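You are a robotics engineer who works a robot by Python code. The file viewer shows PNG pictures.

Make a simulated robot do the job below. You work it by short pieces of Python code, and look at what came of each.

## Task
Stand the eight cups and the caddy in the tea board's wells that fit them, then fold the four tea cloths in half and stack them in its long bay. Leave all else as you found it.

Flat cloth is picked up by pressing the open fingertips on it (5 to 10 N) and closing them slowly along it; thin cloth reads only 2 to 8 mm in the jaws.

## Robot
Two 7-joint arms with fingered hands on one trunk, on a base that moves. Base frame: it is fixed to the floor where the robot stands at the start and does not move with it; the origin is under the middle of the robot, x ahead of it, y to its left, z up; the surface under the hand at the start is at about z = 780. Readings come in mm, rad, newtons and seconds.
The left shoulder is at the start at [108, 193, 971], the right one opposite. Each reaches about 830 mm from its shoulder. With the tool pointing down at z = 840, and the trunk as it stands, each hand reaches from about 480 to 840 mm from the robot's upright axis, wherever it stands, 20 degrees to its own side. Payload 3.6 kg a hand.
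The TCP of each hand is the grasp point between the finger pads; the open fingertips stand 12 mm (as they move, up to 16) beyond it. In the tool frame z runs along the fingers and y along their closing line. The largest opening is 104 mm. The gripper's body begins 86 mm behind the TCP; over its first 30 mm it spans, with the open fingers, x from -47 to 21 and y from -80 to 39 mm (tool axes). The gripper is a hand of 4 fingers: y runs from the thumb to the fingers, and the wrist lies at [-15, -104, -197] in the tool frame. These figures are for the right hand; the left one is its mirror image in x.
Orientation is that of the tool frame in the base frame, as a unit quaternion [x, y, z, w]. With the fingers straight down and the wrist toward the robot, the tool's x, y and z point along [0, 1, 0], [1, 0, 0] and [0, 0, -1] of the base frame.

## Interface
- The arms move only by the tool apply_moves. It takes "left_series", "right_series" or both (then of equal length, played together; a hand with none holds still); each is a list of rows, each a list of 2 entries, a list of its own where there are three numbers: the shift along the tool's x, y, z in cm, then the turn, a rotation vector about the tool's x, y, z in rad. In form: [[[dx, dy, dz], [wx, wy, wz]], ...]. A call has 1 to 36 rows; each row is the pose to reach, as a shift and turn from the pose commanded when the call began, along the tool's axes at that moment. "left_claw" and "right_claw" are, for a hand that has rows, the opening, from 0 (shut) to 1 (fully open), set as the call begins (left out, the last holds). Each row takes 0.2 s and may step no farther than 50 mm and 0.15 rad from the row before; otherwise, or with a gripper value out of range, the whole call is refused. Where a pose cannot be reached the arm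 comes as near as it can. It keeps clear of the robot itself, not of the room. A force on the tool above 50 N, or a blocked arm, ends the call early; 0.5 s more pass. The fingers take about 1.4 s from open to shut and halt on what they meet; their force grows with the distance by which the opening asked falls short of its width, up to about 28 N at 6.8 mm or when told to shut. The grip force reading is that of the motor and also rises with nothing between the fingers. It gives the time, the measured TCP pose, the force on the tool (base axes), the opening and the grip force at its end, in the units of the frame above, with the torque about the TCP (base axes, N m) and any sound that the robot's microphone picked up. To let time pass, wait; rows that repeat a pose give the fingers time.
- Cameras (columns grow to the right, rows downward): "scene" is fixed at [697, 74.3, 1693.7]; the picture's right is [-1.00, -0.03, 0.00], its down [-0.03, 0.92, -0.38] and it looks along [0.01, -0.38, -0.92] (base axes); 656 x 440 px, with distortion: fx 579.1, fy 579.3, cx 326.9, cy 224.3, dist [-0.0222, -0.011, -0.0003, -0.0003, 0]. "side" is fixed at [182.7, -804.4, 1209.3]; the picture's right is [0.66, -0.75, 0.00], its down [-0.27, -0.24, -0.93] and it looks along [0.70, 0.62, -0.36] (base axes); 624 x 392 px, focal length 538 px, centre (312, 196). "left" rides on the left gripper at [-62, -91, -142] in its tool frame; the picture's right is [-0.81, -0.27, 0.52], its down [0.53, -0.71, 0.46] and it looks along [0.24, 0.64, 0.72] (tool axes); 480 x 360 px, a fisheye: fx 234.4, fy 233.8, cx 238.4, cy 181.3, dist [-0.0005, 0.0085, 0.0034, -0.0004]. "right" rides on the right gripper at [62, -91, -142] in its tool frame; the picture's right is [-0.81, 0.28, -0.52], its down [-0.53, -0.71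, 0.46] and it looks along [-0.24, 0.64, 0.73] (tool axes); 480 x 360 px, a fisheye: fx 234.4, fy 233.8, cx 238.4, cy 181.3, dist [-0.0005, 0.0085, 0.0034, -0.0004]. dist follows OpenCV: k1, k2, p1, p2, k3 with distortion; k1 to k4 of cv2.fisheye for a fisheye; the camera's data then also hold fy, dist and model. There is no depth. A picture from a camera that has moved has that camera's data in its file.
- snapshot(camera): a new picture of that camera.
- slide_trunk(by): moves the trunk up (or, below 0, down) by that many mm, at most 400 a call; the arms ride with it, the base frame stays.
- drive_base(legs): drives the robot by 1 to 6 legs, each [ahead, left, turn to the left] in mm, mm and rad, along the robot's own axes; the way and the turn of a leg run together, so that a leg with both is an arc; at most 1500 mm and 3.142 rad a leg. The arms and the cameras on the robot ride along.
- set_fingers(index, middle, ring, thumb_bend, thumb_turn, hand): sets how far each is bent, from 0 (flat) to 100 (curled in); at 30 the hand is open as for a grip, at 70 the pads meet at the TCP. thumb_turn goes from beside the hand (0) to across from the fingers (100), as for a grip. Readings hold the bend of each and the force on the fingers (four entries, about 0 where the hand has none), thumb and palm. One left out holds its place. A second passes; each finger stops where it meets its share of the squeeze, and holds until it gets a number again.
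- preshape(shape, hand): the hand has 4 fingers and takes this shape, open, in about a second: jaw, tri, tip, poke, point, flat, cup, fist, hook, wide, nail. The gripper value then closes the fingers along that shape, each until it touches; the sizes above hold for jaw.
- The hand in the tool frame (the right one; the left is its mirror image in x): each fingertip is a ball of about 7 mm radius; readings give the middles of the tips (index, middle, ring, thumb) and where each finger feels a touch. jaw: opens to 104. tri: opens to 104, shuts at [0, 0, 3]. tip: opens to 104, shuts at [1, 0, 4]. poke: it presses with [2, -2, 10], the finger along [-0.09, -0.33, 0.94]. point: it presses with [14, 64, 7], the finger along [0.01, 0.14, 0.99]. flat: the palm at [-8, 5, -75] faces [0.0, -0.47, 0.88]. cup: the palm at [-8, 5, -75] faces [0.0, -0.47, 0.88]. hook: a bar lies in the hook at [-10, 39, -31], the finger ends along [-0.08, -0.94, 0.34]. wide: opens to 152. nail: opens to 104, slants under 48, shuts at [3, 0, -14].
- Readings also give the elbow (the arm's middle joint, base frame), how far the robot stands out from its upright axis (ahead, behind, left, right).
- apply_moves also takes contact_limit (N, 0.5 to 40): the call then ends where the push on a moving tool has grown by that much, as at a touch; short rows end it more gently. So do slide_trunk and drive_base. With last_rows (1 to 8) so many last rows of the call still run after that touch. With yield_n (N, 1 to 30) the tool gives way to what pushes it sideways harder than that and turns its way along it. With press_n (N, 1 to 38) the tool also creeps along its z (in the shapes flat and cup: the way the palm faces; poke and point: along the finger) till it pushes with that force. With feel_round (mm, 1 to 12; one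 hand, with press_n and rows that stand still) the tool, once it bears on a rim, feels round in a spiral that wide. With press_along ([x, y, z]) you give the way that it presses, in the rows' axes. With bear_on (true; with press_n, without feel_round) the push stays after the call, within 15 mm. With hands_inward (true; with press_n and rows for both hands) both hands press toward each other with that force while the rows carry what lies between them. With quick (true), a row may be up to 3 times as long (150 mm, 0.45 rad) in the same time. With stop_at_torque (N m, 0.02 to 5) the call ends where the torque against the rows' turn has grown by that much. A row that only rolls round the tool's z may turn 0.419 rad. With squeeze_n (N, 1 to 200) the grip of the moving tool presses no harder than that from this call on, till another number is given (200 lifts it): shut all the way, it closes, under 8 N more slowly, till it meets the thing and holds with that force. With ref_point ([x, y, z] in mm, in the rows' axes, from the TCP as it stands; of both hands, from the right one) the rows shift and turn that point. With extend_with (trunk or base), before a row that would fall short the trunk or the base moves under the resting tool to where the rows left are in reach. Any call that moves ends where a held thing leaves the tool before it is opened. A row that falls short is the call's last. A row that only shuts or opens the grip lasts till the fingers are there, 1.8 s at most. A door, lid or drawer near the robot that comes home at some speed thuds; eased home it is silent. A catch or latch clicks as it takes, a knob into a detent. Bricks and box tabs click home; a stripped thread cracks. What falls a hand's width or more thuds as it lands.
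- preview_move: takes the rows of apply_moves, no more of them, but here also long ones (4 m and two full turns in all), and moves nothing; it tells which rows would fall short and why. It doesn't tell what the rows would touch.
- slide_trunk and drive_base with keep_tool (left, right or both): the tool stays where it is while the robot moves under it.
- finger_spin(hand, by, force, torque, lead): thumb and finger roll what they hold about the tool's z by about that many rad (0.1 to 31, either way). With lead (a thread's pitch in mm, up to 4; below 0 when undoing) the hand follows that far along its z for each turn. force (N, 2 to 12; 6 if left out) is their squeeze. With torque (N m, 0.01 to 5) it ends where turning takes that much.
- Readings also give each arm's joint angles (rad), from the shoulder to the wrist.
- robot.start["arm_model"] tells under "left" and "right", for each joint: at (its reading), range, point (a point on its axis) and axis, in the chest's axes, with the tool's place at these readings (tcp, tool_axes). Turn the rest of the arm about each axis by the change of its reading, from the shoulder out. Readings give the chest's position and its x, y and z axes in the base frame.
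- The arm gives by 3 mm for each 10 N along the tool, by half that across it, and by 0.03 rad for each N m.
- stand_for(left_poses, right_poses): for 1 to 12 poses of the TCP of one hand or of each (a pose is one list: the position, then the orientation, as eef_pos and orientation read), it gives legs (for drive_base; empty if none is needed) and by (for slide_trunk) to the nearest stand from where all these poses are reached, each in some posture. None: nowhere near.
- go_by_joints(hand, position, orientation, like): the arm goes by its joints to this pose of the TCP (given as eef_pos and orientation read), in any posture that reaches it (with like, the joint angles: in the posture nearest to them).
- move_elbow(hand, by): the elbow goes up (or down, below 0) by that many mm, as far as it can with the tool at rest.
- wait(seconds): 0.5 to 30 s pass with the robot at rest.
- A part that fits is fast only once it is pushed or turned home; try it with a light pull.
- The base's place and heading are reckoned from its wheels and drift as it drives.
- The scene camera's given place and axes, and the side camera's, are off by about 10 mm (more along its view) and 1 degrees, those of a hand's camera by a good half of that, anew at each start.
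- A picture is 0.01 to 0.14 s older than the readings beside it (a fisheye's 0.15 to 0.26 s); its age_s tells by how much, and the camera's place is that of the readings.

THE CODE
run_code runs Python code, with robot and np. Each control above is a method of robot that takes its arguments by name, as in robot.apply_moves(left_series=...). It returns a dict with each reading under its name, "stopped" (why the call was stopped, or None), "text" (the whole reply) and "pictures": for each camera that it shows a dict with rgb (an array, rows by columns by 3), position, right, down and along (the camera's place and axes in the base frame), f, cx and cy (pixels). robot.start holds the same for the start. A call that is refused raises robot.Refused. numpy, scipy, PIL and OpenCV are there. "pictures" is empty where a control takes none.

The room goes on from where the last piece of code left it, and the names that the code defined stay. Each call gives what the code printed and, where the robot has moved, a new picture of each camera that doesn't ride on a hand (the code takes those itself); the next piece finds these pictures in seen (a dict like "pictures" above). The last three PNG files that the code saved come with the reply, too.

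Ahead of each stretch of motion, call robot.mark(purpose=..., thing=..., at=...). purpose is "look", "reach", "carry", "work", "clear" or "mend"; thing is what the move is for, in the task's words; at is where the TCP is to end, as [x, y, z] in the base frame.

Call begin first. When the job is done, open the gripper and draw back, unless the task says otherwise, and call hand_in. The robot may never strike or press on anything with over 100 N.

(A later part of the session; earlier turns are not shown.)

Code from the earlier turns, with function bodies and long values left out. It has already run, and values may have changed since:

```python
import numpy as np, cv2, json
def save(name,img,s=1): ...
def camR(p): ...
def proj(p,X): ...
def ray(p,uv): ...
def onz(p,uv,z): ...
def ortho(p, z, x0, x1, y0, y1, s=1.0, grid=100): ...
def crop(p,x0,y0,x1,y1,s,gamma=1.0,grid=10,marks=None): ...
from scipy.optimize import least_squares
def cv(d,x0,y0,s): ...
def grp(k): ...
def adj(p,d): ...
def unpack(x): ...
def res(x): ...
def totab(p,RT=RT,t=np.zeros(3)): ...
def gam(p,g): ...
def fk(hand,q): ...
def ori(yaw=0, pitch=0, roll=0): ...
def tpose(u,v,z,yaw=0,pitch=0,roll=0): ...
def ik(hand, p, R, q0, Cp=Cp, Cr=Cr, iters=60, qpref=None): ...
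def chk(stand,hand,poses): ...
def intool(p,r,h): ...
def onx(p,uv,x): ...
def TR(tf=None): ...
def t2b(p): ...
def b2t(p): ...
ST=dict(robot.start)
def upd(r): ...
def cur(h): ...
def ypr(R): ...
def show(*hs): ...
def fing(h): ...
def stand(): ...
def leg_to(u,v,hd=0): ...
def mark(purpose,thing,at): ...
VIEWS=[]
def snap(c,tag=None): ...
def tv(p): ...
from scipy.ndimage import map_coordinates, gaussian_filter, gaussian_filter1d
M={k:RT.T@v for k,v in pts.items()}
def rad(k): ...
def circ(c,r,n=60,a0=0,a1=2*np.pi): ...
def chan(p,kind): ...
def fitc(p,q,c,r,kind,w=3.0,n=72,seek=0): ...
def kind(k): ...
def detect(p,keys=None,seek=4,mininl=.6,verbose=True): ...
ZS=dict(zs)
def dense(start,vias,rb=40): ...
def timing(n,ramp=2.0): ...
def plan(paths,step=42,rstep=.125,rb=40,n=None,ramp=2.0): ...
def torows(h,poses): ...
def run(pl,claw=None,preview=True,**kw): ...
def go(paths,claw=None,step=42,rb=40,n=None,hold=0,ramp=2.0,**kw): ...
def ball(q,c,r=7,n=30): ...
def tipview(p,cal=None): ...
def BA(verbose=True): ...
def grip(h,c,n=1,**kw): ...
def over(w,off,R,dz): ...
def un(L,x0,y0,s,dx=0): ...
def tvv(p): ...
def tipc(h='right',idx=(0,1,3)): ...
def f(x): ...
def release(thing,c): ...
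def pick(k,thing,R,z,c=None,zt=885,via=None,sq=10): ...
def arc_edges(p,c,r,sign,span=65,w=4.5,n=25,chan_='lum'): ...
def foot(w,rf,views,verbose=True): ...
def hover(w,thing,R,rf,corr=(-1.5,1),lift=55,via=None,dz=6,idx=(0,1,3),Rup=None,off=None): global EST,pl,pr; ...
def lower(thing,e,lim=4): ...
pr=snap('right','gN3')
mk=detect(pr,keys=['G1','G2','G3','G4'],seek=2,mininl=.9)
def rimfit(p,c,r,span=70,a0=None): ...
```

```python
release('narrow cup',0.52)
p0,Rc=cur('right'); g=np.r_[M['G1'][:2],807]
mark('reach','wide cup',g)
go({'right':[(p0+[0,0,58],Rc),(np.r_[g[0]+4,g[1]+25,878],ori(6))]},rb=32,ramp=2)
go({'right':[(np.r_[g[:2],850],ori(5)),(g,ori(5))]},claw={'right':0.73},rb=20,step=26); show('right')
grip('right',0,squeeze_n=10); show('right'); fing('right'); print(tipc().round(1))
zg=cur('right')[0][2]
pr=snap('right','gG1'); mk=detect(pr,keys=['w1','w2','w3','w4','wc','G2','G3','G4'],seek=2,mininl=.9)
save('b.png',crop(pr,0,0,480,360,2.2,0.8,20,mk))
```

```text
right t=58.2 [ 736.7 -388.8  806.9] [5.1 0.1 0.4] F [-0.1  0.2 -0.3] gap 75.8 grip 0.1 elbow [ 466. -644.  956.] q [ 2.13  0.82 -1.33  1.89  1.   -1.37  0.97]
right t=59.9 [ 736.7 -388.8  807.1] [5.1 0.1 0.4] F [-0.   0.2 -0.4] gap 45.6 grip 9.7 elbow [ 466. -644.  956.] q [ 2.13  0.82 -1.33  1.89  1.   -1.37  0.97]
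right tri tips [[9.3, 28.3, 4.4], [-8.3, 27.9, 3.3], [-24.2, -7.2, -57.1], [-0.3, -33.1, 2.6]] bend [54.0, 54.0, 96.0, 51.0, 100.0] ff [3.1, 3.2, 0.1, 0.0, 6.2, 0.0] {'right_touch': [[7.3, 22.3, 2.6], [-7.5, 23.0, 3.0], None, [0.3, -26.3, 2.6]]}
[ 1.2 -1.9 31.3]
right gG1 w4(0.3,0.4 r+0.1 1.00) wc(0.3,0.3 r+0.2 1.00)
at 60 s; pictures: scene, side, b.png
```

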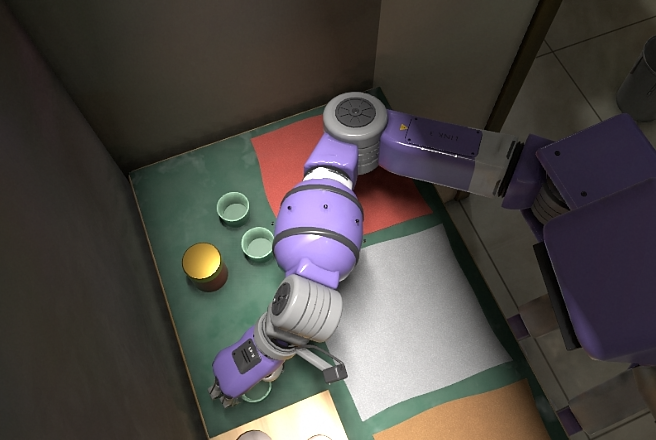

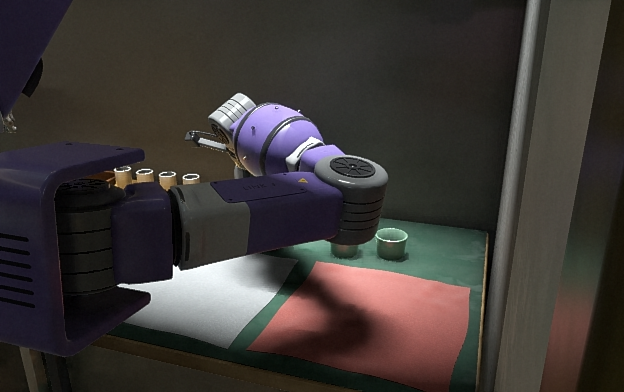

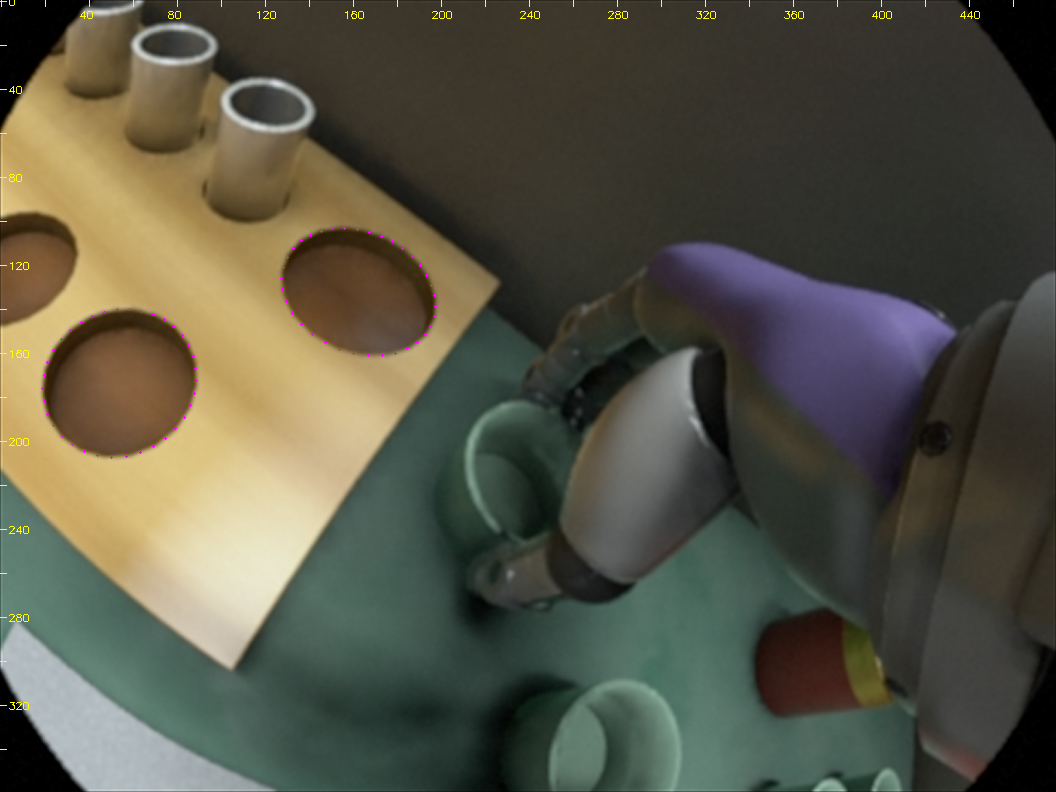

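```python
hover('w1','wide cup',ori(20),22.6,off=np.array([-1.5,-1.]),lift=55,via=[([688,-290,864],ori(10),60)])
c,U=rimfit(pr,np.r_[M['w1'][:2],ZS['G']+cur('right')[0][2]-zg],26,60,np.radians(120)); print('rim-well',(c-M['w1'])[:2].round(1))
```

```text
right t=62.7 [687.2 -67.4 831.4] [19.9 -0.2 -0.3] F [-0.1  0.  -0.4] gap 43.5 grip 10.0 elbow [ 547. -400.  983.] q [ 2.26 -0.02 -1.41  1.49  0.98 -1.46  1.14]
right tri tips [[8.8, 26.9, 4.3], [-8.5, 28.6, 4.4], [-24.2, -6.0, -66.7], [0.4, -32.6, 2.8]] bend [54.0, 54.0, 100.0, 53.0, 100.0] ff [4.3, 4.3, 0.0, 0.0, 8.9, 0.0] {'right_touch': [[7.9, 22.9, 2.8], [-7.3, 23.6, 3.2], None, [-0.6, -26.7, 2.0]]}
right well [-0.5  0. ] 18 foot-well [2.2 2.9] 19 0.13
left well [ 1.  -0.1] 25 foot-well [3.7 0.1] 24 0.23
tips say [ 1.4 -1.5]
rim-well [3.4 2.4]
at 63 s; pictures: scene, side, a.png
```

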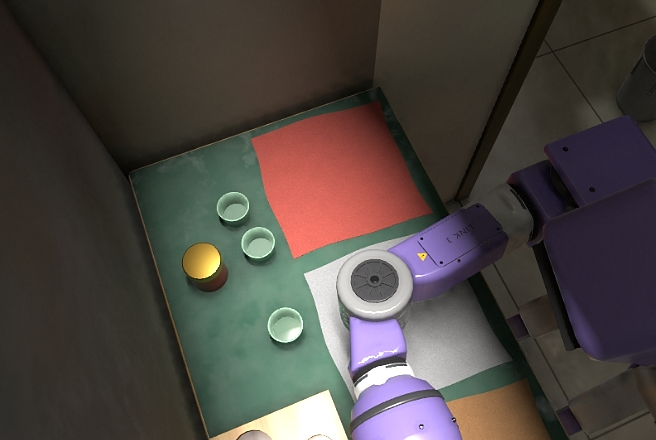

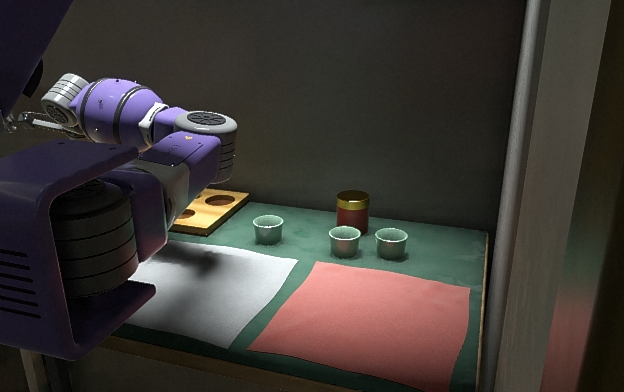

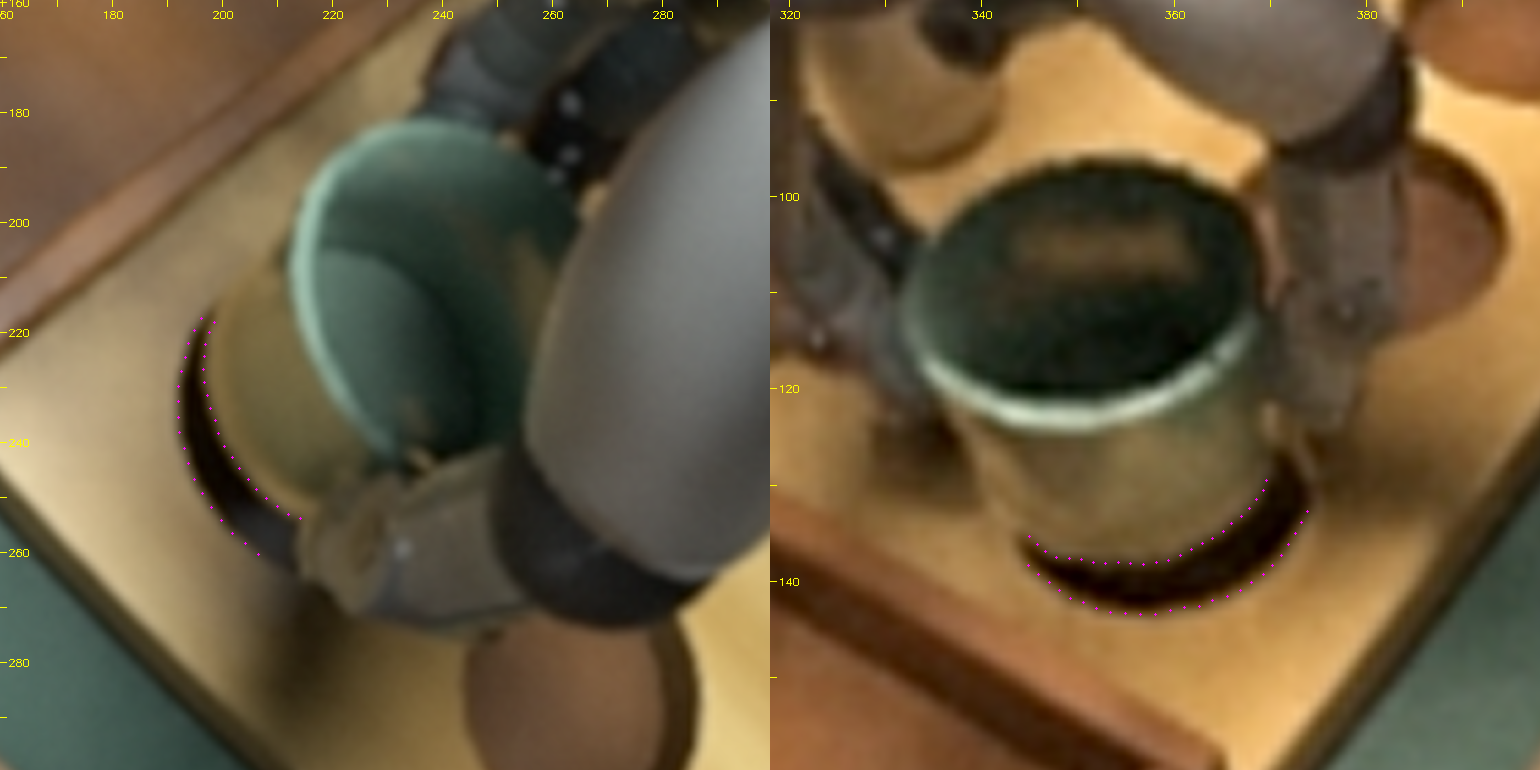

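```python
h=lower('wide cup',[1.8,2.6])
```

```text
STOPPED: stopped in row 5 (right hand): the force on the tool changed by as much as was asked; the commanded pose now lies on the row's line, as far along as the tool got
right t=64.5 [685.9 -71.  815. ] [19.7 -0.2 -0.3] F [-0.1  0.4  1.1] gap 42.2 grip 9.8 elbow [ 548. -404.  972.] q [ 2.22 -0.01 -1.42  1.52  0.94 -1.45  1.16]
right tri tips [[8.1, 27.0, 4.2], [-8.8, 27.1, 4.0], [-24.9, -3.8, -66.8], [-0.2, -32.8, 3.6]] bend [54.0, 55.0, 100.0, 52.0, 100.0] ff [5.1, 5.5, 0.1, 0.1, 9.7, 0.0] {'right_touch': [[7.2, 23.4, 4.3], [-6.5, 22.0, 3.9], None, [0.1, -26.6, 2.8]]}
foot over table 7.9
at 65 s; pictures: scene, side
```

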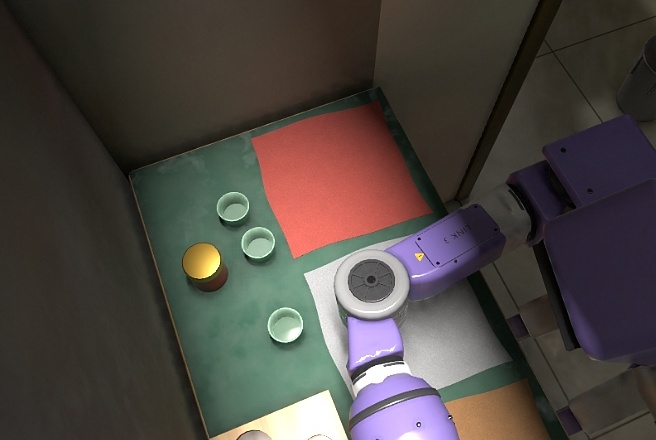

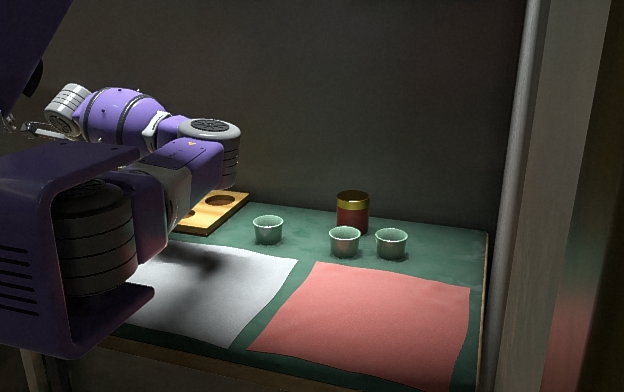

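```python
release('wide cup',0.71)
pick('G2','wide cup',ori(0),807,zt=865)
zg=cur('right')[0][2]
if 38<ST['right_finger_gap']<52:
    hover('w2','wide cup',ori(18),22.6,off=np.array([0,-0.3]),lift=55)
    c,U=rimfit(pr,np.r_[M['w2'][:2],ZS['G']+cur('right')[0][2]-zg],26,60,np.radians(120)); print('rim-well',(c-M['w2'])[:2].round(1))
```

```text
right t=69.3 [ 662.5 -452.5  807.7] [-0.1  0.   0.3] F [ 0.2  0.1 -0.2] gap 77.3 grip 0.0 elbow [ 396. -702.  955.] q [ 2.06  1.11 -1.25  2.2   1.02 -1.43  1.06]
right t=71.2 [ 662.9 -452.3  807.6] [-0.1  0.   0.3] F [ 0.   0.1 -0.6] gap 42.9 grip 10.0 elbow [ 397. -701.  955.] q [ 2.06  1.1  -1.25  2.2   1.02 -1.43  1.06]
right tri tips [[8.3, 26.5, 3.9], [-8.9, 25.3, 4.4], [-25.2, -6.9, -58.6], [-0.1, -33.4, 2.8]] bend [55.0, 57.0, 97.0, 51.0, 100.0] ff [3.6, 3.7, 0.0, 0.1, 7.1, 0.1] {'right_touch': [[8.1, 21.1, 4.3], [-7.2, 19.7, 2.6], None, [0.1, -29.0, 2.4]]}
centre [ 1.7 -3.1 30.3]
right t=74.1 [ 685.9 -133.4  832.5] [17.9  0.3 -0.1] F [ 0.1 -0.1 -0.4] gap 41.0 grip 9.7 elbow [ 547. -461.  973.] q [ 2.22  0.17 -1.37  1.71  0.96 -1.52  1.17]
right tri tips [[8.1, 24.4, 3.3], [-8.8, 24.6, 3.8], [-25.2, -4.9, -65.2], [-0.1, -33.4, 2.8]] bend [56.0, 57.0, 100.0, 52.0, 100.0] ff [5.7, 5.3, 0.0, 0.0, 10.9, 0.0] {'right_touch': [[7.8, 21.3, 3.6], [-7.7, 19.2, 4.1], None, [0.6, -28.8, 2.7]]}
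right well [0.4 0.4] 18 foot-well [-2.  1.] 18 0.1
left well [ 1.2 -0.5] 21 foot-well [-1.3  0.5] 21 0.29
tips say [-2. -2.]
rim-well [-0.4  0.4]
at 74 s; pictures: scene, side, a.png
```

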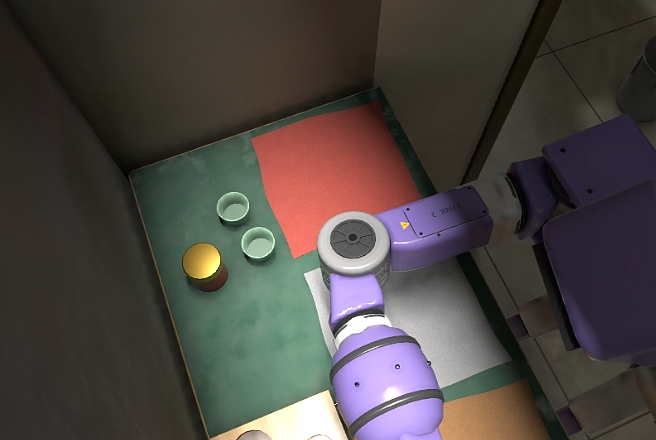

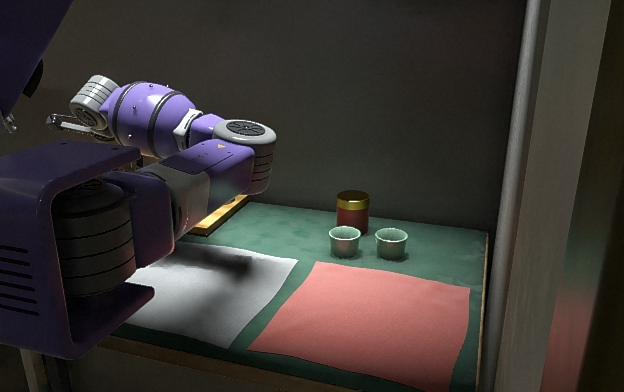

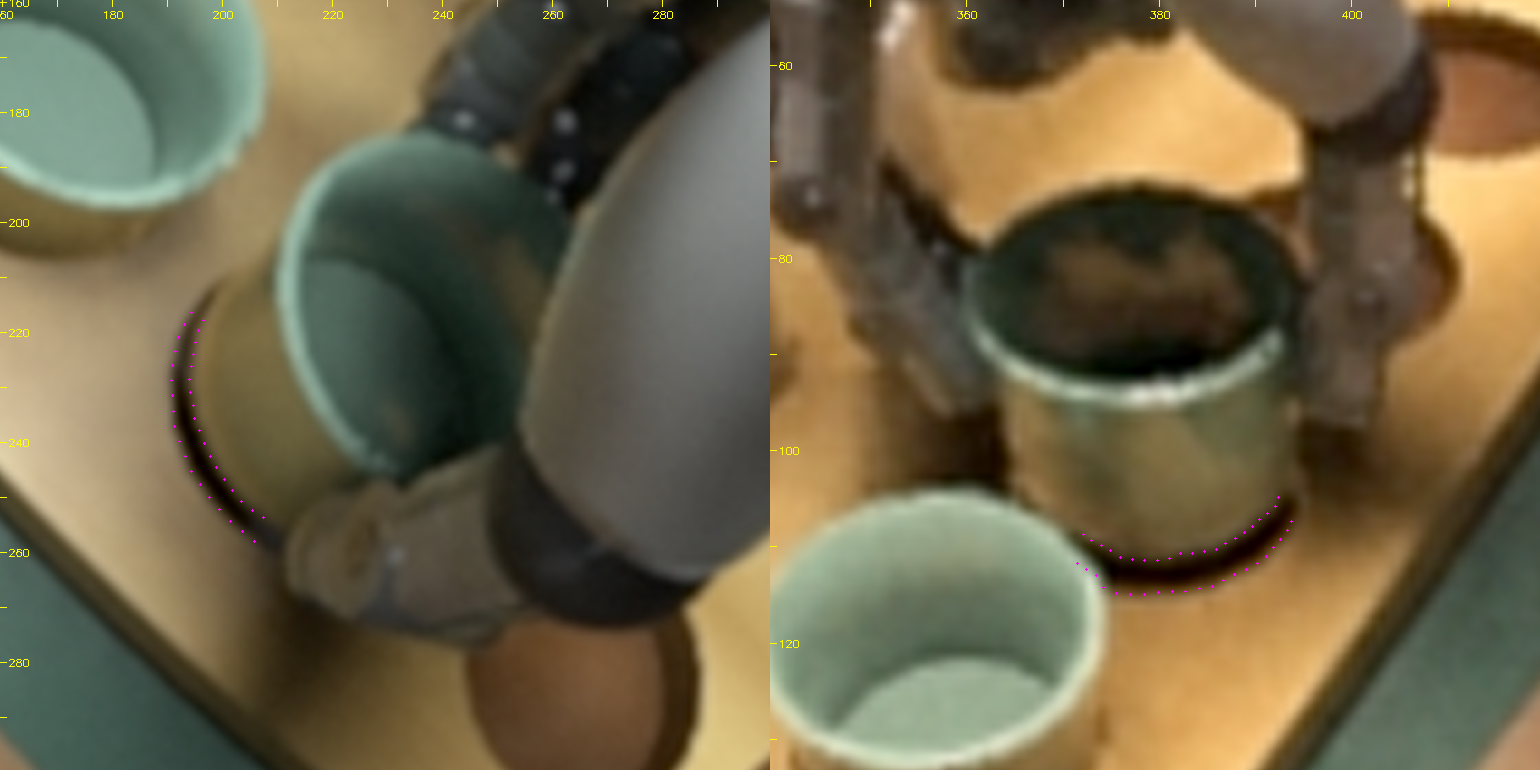

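```python
h=lower('wide cup',[-2.0,0.9])
if h<10:
    release('wide cup',0.71)
    pick('G4','wide cup',ori(-18),807,zt=872)
    zg=cur('right')[0][2]
    if 38<ST['right_finger_gap']<52:
        hover('w3','wide cup',ori(15),22.6,off=np.array([0,-1.5]),lift=60,via=[([660,-560,872],ori(-10),60)])
        c,U=rimfit(pr,np.r_[M['w3'][:2],ZS['G']+cur('right')[0][2]-zg],26,60,np.radians(120)); print('rim-well',(c-M['w3'])[:2].round(1))
```

```text
STOPPED: stopped in row 6 (right hand): the force on the tool changed by as much as was asked; the commanded pose now lies on the row's line, as far along as the tool got
right t=76.0 [ 688.1 -134.5  815. ] [17.9  0.3 -0.1] F [0.  0.  0.9] gap 41.0 grip 10.0 elbow [ 547. -463.  961.] q [ 2.18  0.18 -1.39  1.71  0.92 -1.5   1.17]
right tri tips [[8.1, 24.4, 3.3], [-8.8, 24.6, 3.8], [-25.2, -4.9, -65.2], [-0.1, -33.4, 2.8]] bend [56.0, 57.0, 100.0, 52.0, 100.0] ff [5.6, 5.3, 0.0, 0.1, 10.8, 0.0] {'right_touch': [[8.6, 19.7, 3.3], [-6.3, 18.6, 3.2], None, [-0.1, -28.7, 3.3]]}
foot over table 7.4
right t=81.4 [ 674.  -673.7  807.8] [-17.9  -0.3   0.1] F [ 0.3  0.3 -0.5] gap 76.2 grip 0.1 elbow [ 296. -741.  970.] q [ 1.94  1.45 -1.14  1.87  1.14 -1.21  0.76]
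right t=83.7 [ 674.2 -673.6  807.9] [-17.9  -0.3  -0. ] F [ 0.1  0.2 -0.8] gap 40.3 grip 10.0 elbow [ 296. -741.  970.] q [ 1.94  1.45 -1.14  1.87  1.14 -1.21  0.76]
right tri tips [[8.9, 24.5, 3.3], [-8.4, 24.0, 4.2], [-25.5, -6.9, -60.0], [0.2, -35.4, 2.8]] bend [56.0, 57.0, 99.0, 51.0, 100.0] ff [5.6, 5.6, 0.0, 0.0, 10.9, 0.0] {'right_touch': [[7.7, 20.0, 4.3], [-8.0, 18.8, 4.5], None, [1.2, -29.2, 3.2]]}
centre [ 1.1 -4.9 30.5]
right t=87.3 [ 686.4 -198.   830.6] [15.2 -0.1  0.3] F [-0.   0.2 -0.8] gap 40.3 grip 10.1 elbow [ 537. -517.  963.] q [ 2.18  0.35 -1.33  1.86  0.97 -1.56  1.16]
right tri tips [[8.9, 24.5, 3.3], [-8.4, 24.0, 4.2], [-25.8, -4.0, -66.1], [0.2, -35.4, 2.8]] bend [56.0, 57.0, 100.0, 51.0, 100.0] ff [5.6, 5.4, 0.1, 0.0, 10.9, 0.0] {'right_touch': [[8.8, 19.6, 4.4], [-7.4, 18.7, 4.7], None, [1.7, -28.6, 3.4]]}
right well [-1.2  0. ] 20 foot-well [0.4 0.7] 20 0.15
left well [ 1.3 -0.5] 16 foot-well [ 4.3 -1.9] 21 0.68
tips say [-2.5 -1. ]
rim-well [ 0.6 -0.3]
at 87 s; pictures: scene, side, a.png
```

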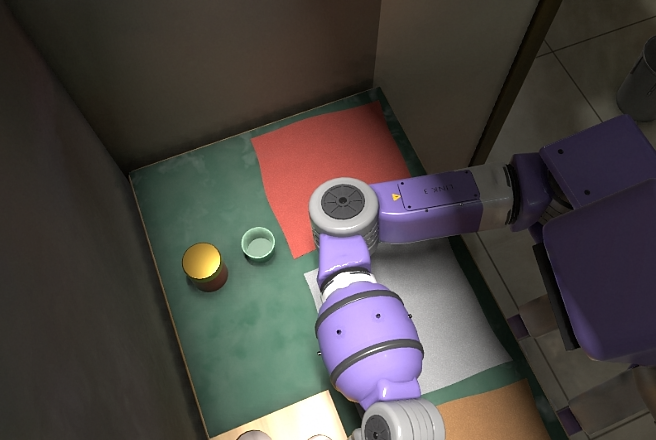

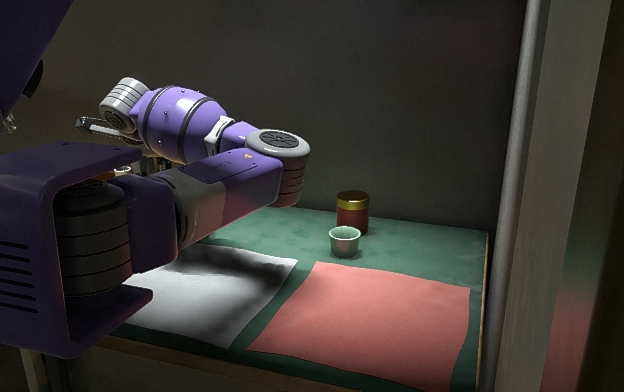

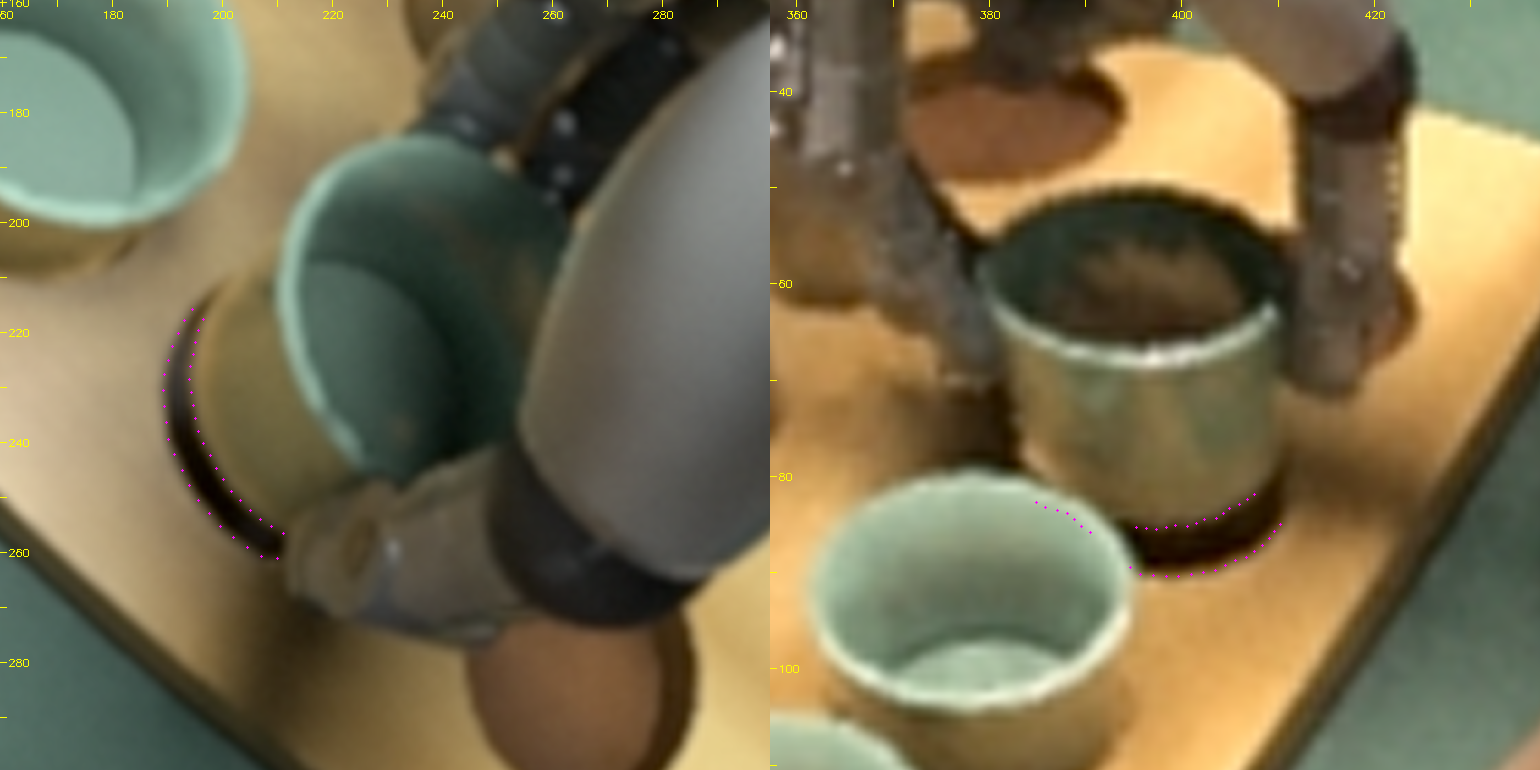

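```python
h=lower('wide cup',[0,0.7])
if h<10:
    release('wide cup',0.70)
    pick('G3','wide cup',ori(-30),807,zt=872)
    zg=cur('right')[0][2]
    if 38<ST['right_finger_gap']<52:
        hover('w4','wide cup',ori(10),22.6,off=np.array([0.3,-1.8]),lift=60)
        c,U=rimfit(pr,np.r_[M['w4'][:2],ZS['G']+cur('right')[0][2]-zg],26,60,np.radians(115)); print('rim-well',(c-M['w4'])[:2].round(1))
```

```text
STOPPED: stopped in row 5 (right hand): the force on the tool changed by as much as was asked; the commanded pose now lies on the row's line, as far along as the tool got
right t=89.0 [ 686.  -198.3  815.4] [15.2 -0.1  0.3] F [ 0.3 -0.   1.6] gap 40.3 grip 10.0 elbow [ 537. -517.  954.] q [ 2.15  0.36 -1.34  1.86  0.93 -1.54  1.16]
right tri tips [[8.9, 24.5, 3.3], [-8.4, 24.0, 4.2], [-25.8, -4.0, -66.1], [0.2, -35.4, 2.8]] bend [56.0, 57.0, 100.0, 51.0, 100.0] ff [5.7, 5.8, 0.0, 0.0, 10.9, 0.0] {'right_touch': [[7.9, 20.0, 3.9], [-8.3, 18.9, 3.7], None, [1.3, -30.8, 4.4]]}
foot over table 7.5
right t=94.1 [ 655.5 -595.9  806.6] [-29.9   0.1  -0.2] F [ 0.5  0.1 -0.5] gap 75.4 grip 0.0 elbow [ 330. -732.  962.] q [ 1.97  1.34 -1.16  2.12  0.97 -1.51  1.25]
right t=95.8 [ 655.6 -595.9  806.5] [-29.9   0.2  -0.2] F [ 0.6  0.1 -0.3] gap 44.2 grip 10.0 elbow [ 330. -732.  962.] q [ 1.97  1.34 -1.16  2.12  0.97 -1.51  1.25]
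right tri tips [[9.3, 25.1, 4.8], [-8.8, 25.7, 3.5], [-25.2, -7.3, -55.5], [-1.1, -34.8, 3.4]] bend [56.0, 55.0, 95.0, 50.0, 100.0] ff [1.7, 1.8, 0.1, 0.1, 3.5, 0.0] {'right_touch': [[7.3, 20.9, 4.7], [-7.5, 20.5, 4.0], None, [-0.7, -29.9, 3.5]]}
centre [-0.7 -4.  30.8]
right t=98.8 [ 687.8 -262.6  830.8] [ 9.6 -0.  -0.3] F [ 0.  -0.2 -0.5] gap 40.8 grip 10.5 elbow [ 518. -567.  955.] q [ 2.15  0.52 -1.28  1.97  0.97 -1.59  1.17]
right tri tips [[9.3, 25.1, 4.8], [-9.1, 25.2, 3.6], [-25.3, -4.4, -64.6], [0.0, -34.3, 2.7]] bend [56.0, 56.0, 100.0, 52.0, 100.0] ff [4.6, 5.7, 0.0, 0.1, 10.0, 0.0] {'right_touch': [[7.2, 19.5, 3.8], [-8.0, 20.9, 4.7], None, [-0.5, -28.7, 2.6]]}
right well [-0.8 -0.2] 20 foot-well [ 2.9 -1.1] 19 0.22
left well [ 1.2 -0.3] 13 foot-well [-1.5 -2. ] 16 0.58
tips say [ 0.5 -2.2]
rim-well [ 3.2 -2. ]
at 99 s; pictures: scene, side, a.png
```

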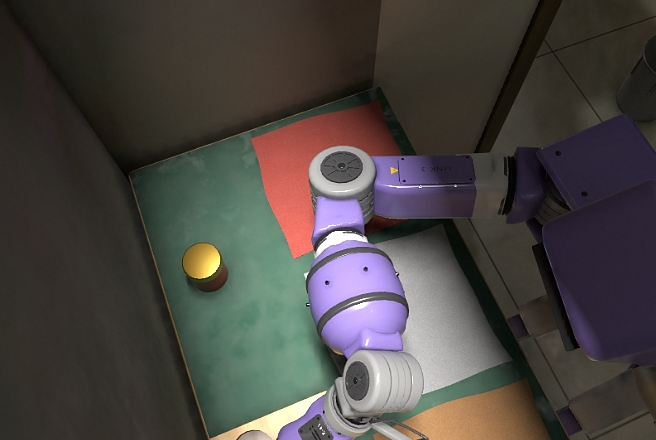

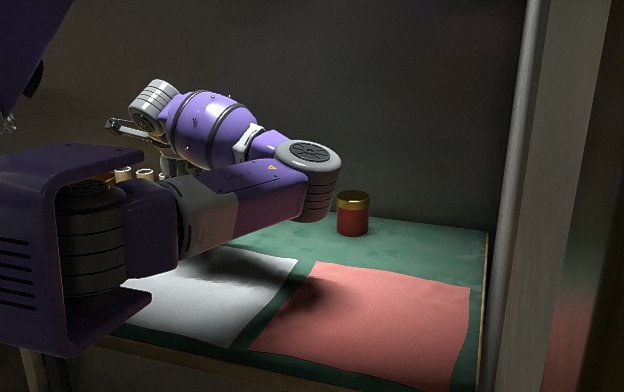

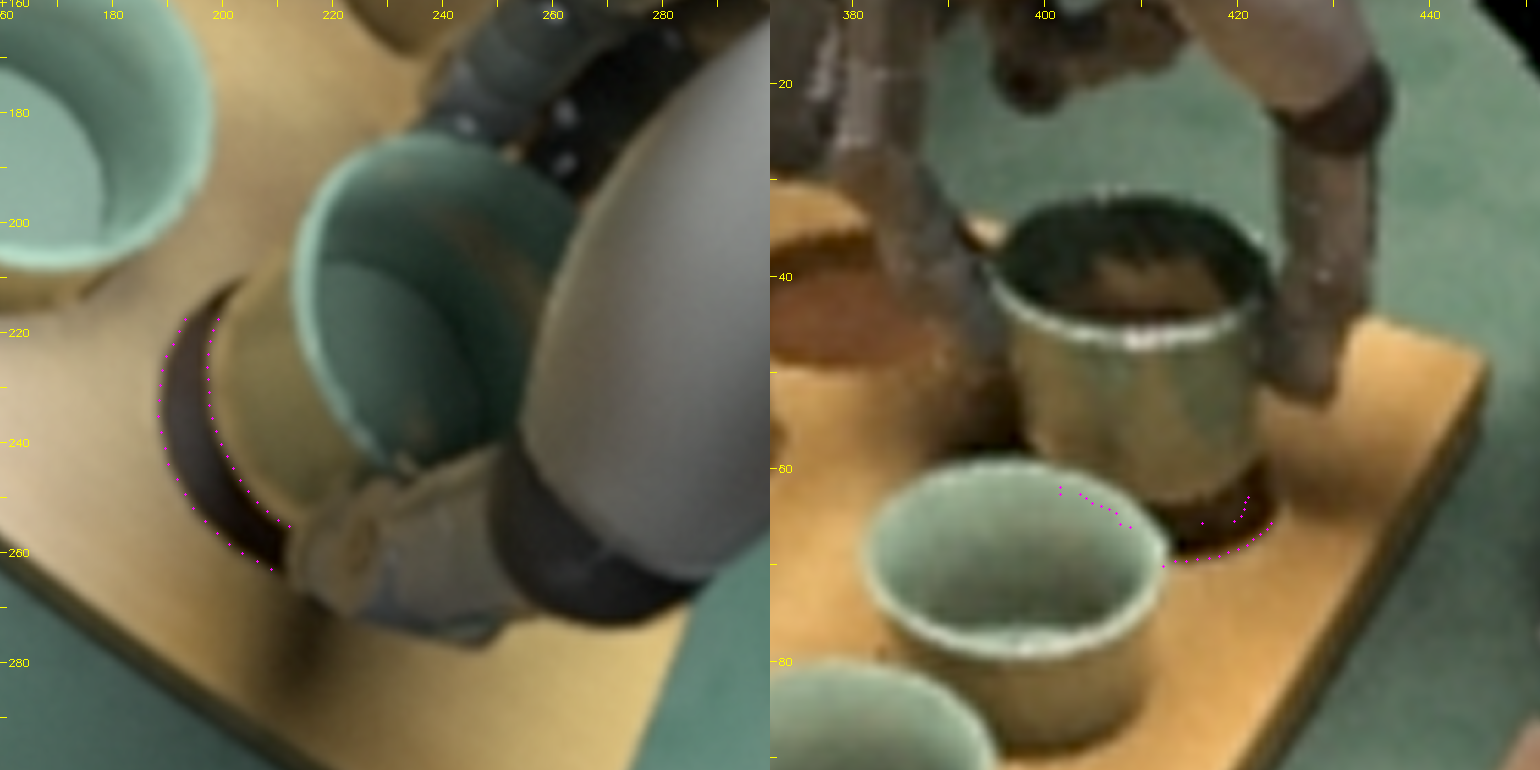

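```python
h=lower('wide cup',[2.5,-1.0])
if h<10:
    release('wide cup',0.76)
    M['C'][0]+=1.5
    pick('C','caddy',ori(-10,10),822,zt=892,sq=14)
    M['C'][0]-=1.5
    zg=cur('right')[0][2]
    pr=snap('right','gC'); pl=snap('left','gC')
    save('a.png',np.hstack([crop(pr,0,0,480,360,1.8,0.8,20),crop(pl,270,10,460,160,648/150,0.8,10)]))
```

```text
STOPPED: stopped in row 5 (right hand): the force on the tool changed by as much as was asked; the commanded pose now lies on the row's line, as far along as the tool got
right t=100.7 [ 685.7 -262.   814.2] [ 9.6 -0.  -0.3] F [-0.1 -0.2  1. ] gap 40.8 grip 9.8 elbow [ 517. -569.  945.] q [ 2.11  0.53 -1.3   1.98  0.93 -1.57  1.19]
right tri tips [[9.3, 25.1, 4.8], [-9.1, 25.2, 3.6], [-25.3, -4.4, -64.6], [0.0, -34.3, 2.7]] bend [56.0, 56.0, 100.0, 52.0, 100.0] ff [4.7, 5.8, 0.0, 0.1, 10.3, 0.0] {'right_touch': [[6.9, 20.0, 3.9], [-8.2, 20.4, 3.5], None, [-1.1, -29.8, 3.2]]}
foot over table 7.7
right t=105.4 [ 750.1 -586.5  823.5] [-9.7  9.8  0.3] F [ 0.1  0.2 -0.1] gap 78.9 grip 0.1 elbow [ 364. -718.  949.] q [ 1.96  1.22 -1.13  1.87  0.92 -1.18  0.85]
right t=107.5 [ 749.4 -586.9  822.7] [-9.7  9.8  0.3] F [-0.4  0.1 -0.4] gap 52.5 grip 13.9 elbow [ 364. -718.  949.] q [ 1.96  1.22 -1.13  1.87  0.92 -1.18  0.85]
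right tri tips [[8.8, 27.1, 4.1], [-8.1, 27.2, 4.0], [-25.0, -7.5, -60.7], [0.3, -40.9, 3.0]] bend [54.0, 55.0, 99.0, 46.0, 100.0] ff [6.6, 6.7, 0.0, 0.1, 13.6, 0.1] {'right_touch': [[8.2, 23.2, 2.8], [-7.5, 23.2, 3.2], None, [-0.2, -35.8, 3.2]]}
centre [ 0.2 -6.4 34.6]
at 107 s; pictures: scene, side, a.png
```

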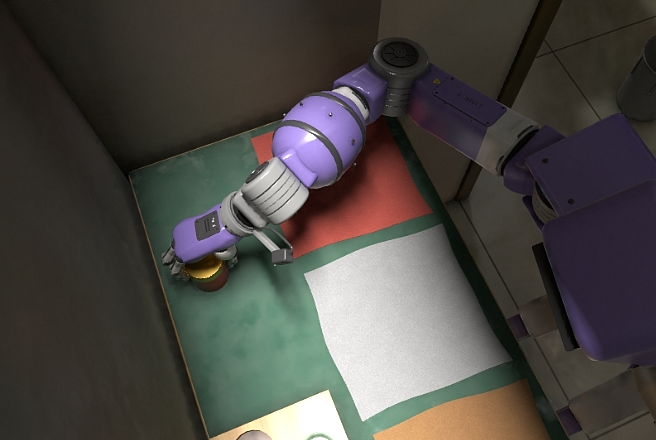

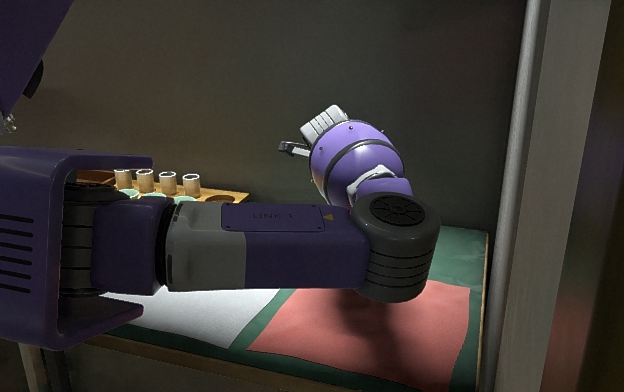

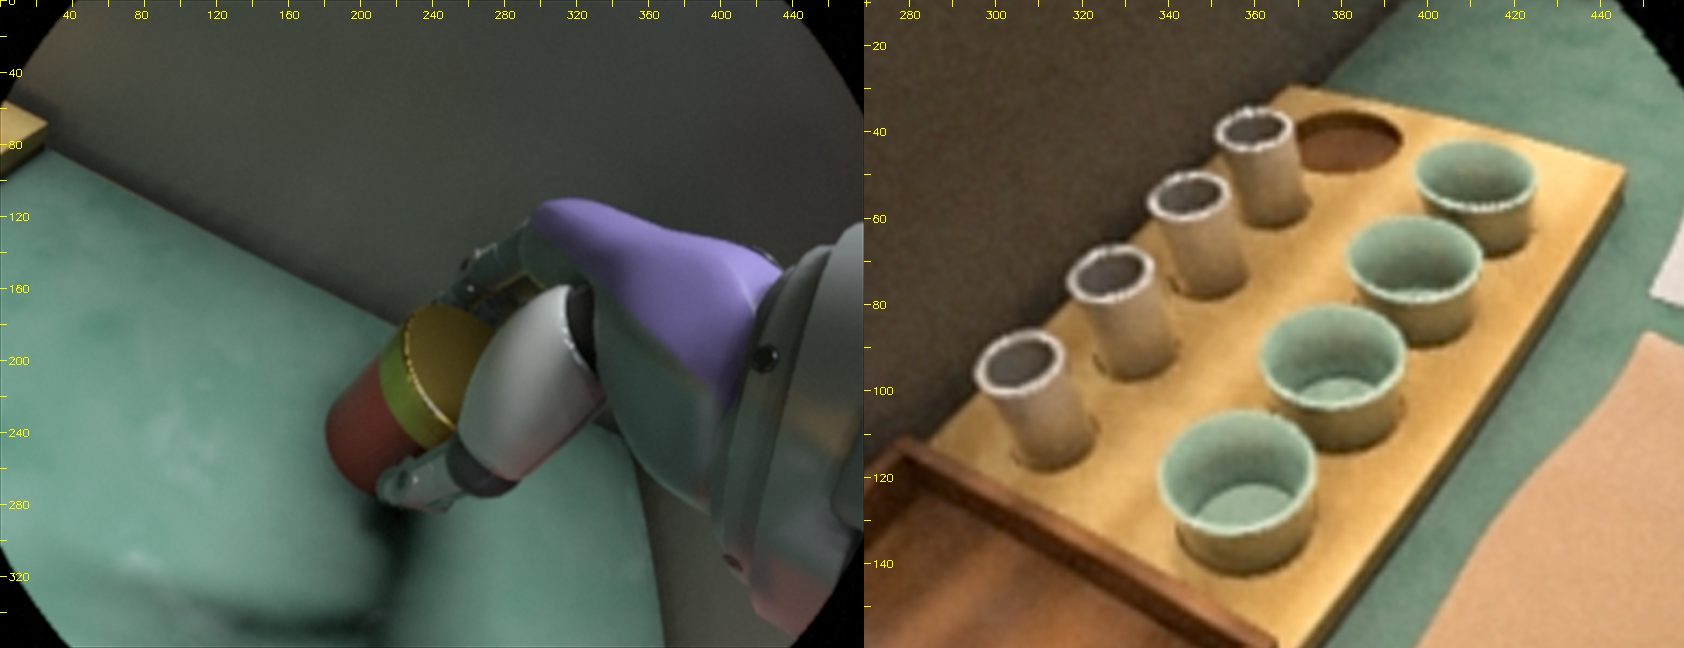

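```python
hover('wc','caddy',ori(0,10),28.6,off=np.array([0.3,-3.8]),lift=52)
```

```text
right t=110.1 [ 777.2 -298.7  847.4] [-0.2 10.1 -0.1] F [-0.1  0.  -1.1] gap 51.8 grip 13.8 elbow [ 518. -565.  948.] q [ 2.12  0.52 -1.25  1.78  0.74 -1.52  1.14]
right tri tips [[9.2, 27.5, 3.9], [-8.1, 27.2, 4.0], [-25.5, -5.5, -65.7], [0.3, -40.9, 3.0]] bend [54.0, 55.0, 100.0, 46.0, 100.0] ff [6.7, 7.0, 0.0, 0.1, 13.4, 0.0] {'right_touch': [[8.4, 23.4, 2.9], [-7.5, 23.2, 3.1], None, [0.1, -36.7, 3.4]]}
right well [-1.3  0.3] 22 foot-well [3.  0.2] 25 0.17
left well [ 1.1 -1.1] 24 foot-well [ 4.3 -3.8] 20 0.27
tips say [-0.5  0.2]
at 110 s; pictures: scene, side, a.png
```

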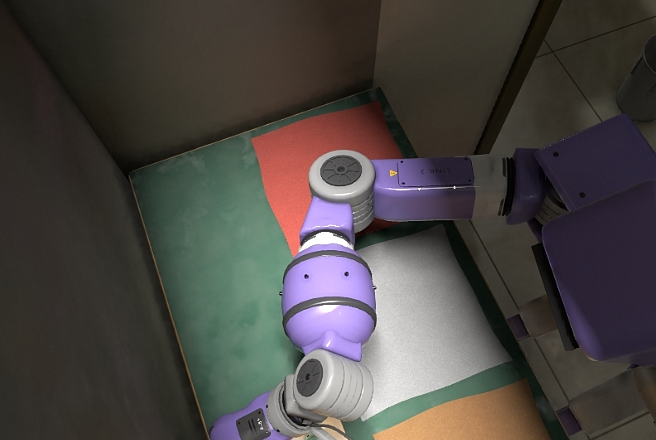

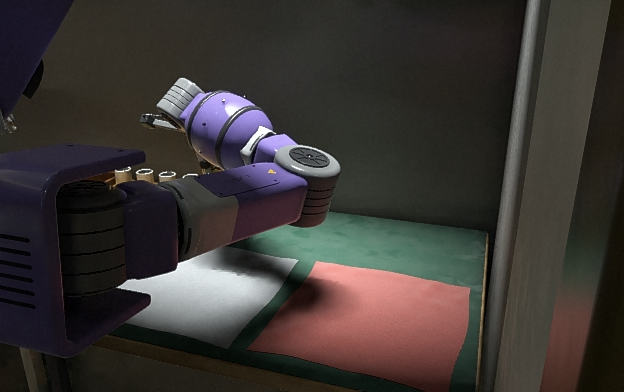

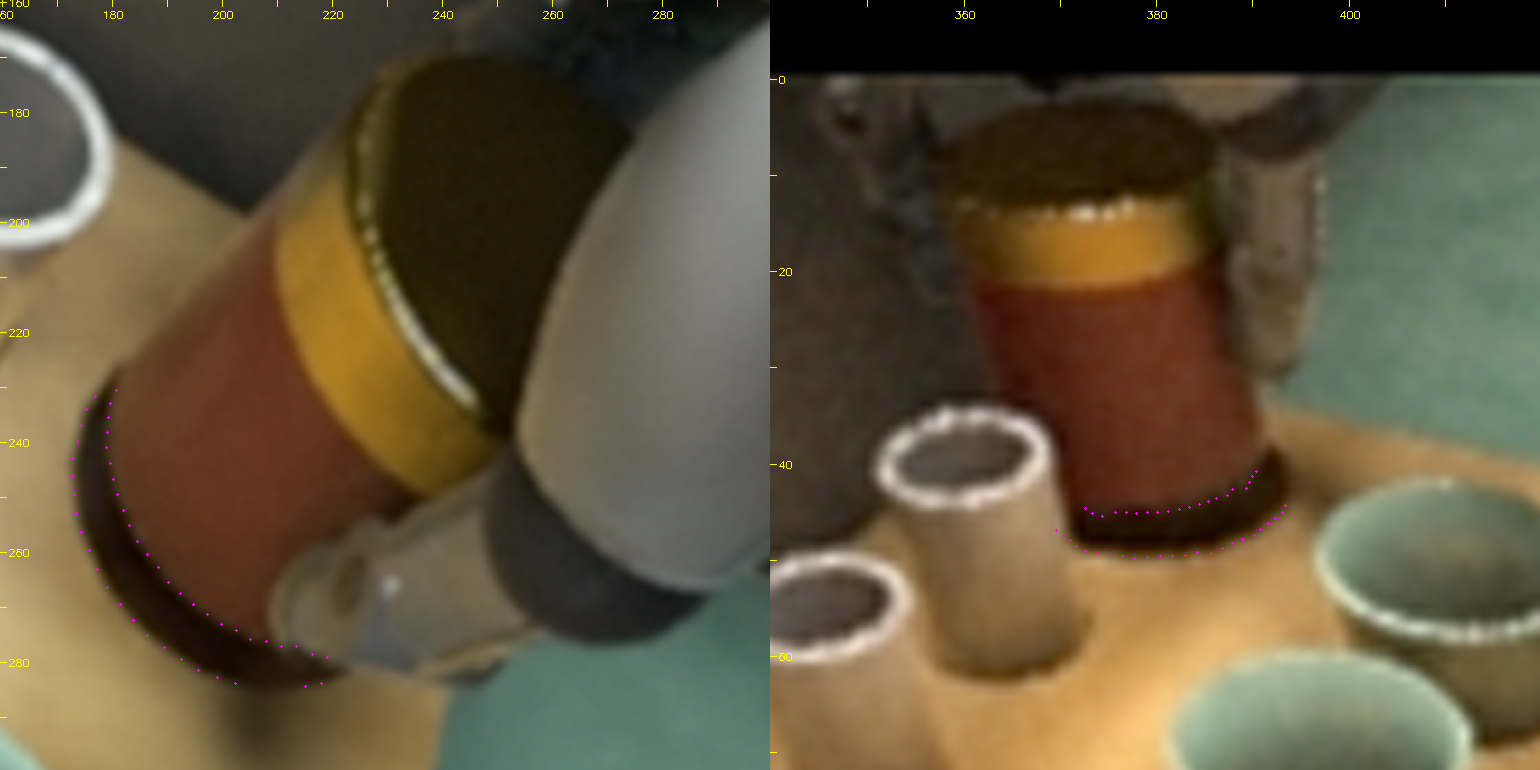

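```python
h=lower('caddy',[2.0,0.6],lim=5)
pk=[p for p in VIEWS if p['tag']=='gC' and p['cam']=='left'][0]
pb=[p for p in VIEWS if p['tag']=='hov n1b' and p['cam']=='right'][0]
save('a.png',crop(pk,160,80,480,360,4,0.7,10))
save('b.png',crop(pb,0,0,260,330,3.6,0.7,10))
```

```text
STOPPED: stopped in row 6 (right hand): the force on the tool changed by as much as was asked; the commanded pose now lies on the row's line, as far along as the tool got
right t=112.0 [ 775.8 -300.1  830.7] [-0.2 10.1 -0.1] F [ 0.5  0.1 -0.4] gap 51.2 grip 13.6 elbow [ 517. -569.  941.] q [ 2.1   0.53 -1.28  1.79  0.72 -1.49  1.16]
right tri tips [[9.2, 27.5, 3.9], [-8.1, 27.2, 4.0], [-26.1, -3.5, -66.1], [1.8, -40.7, 2.7]] bend [54.0, 54.0, 100.0, 48.0, 99.0] ff [6.5, 7.6, 0.0, 0.1, 13.4, 0.0] {'right_touch': [[8.1, 23.8, 3.4], [-6.4, 22.7, 3.3], None, [1.0, -36.6, 4.0]]}
foot over table 8.0
at 112 s; pictures: scene, side, a.png, b.png
```

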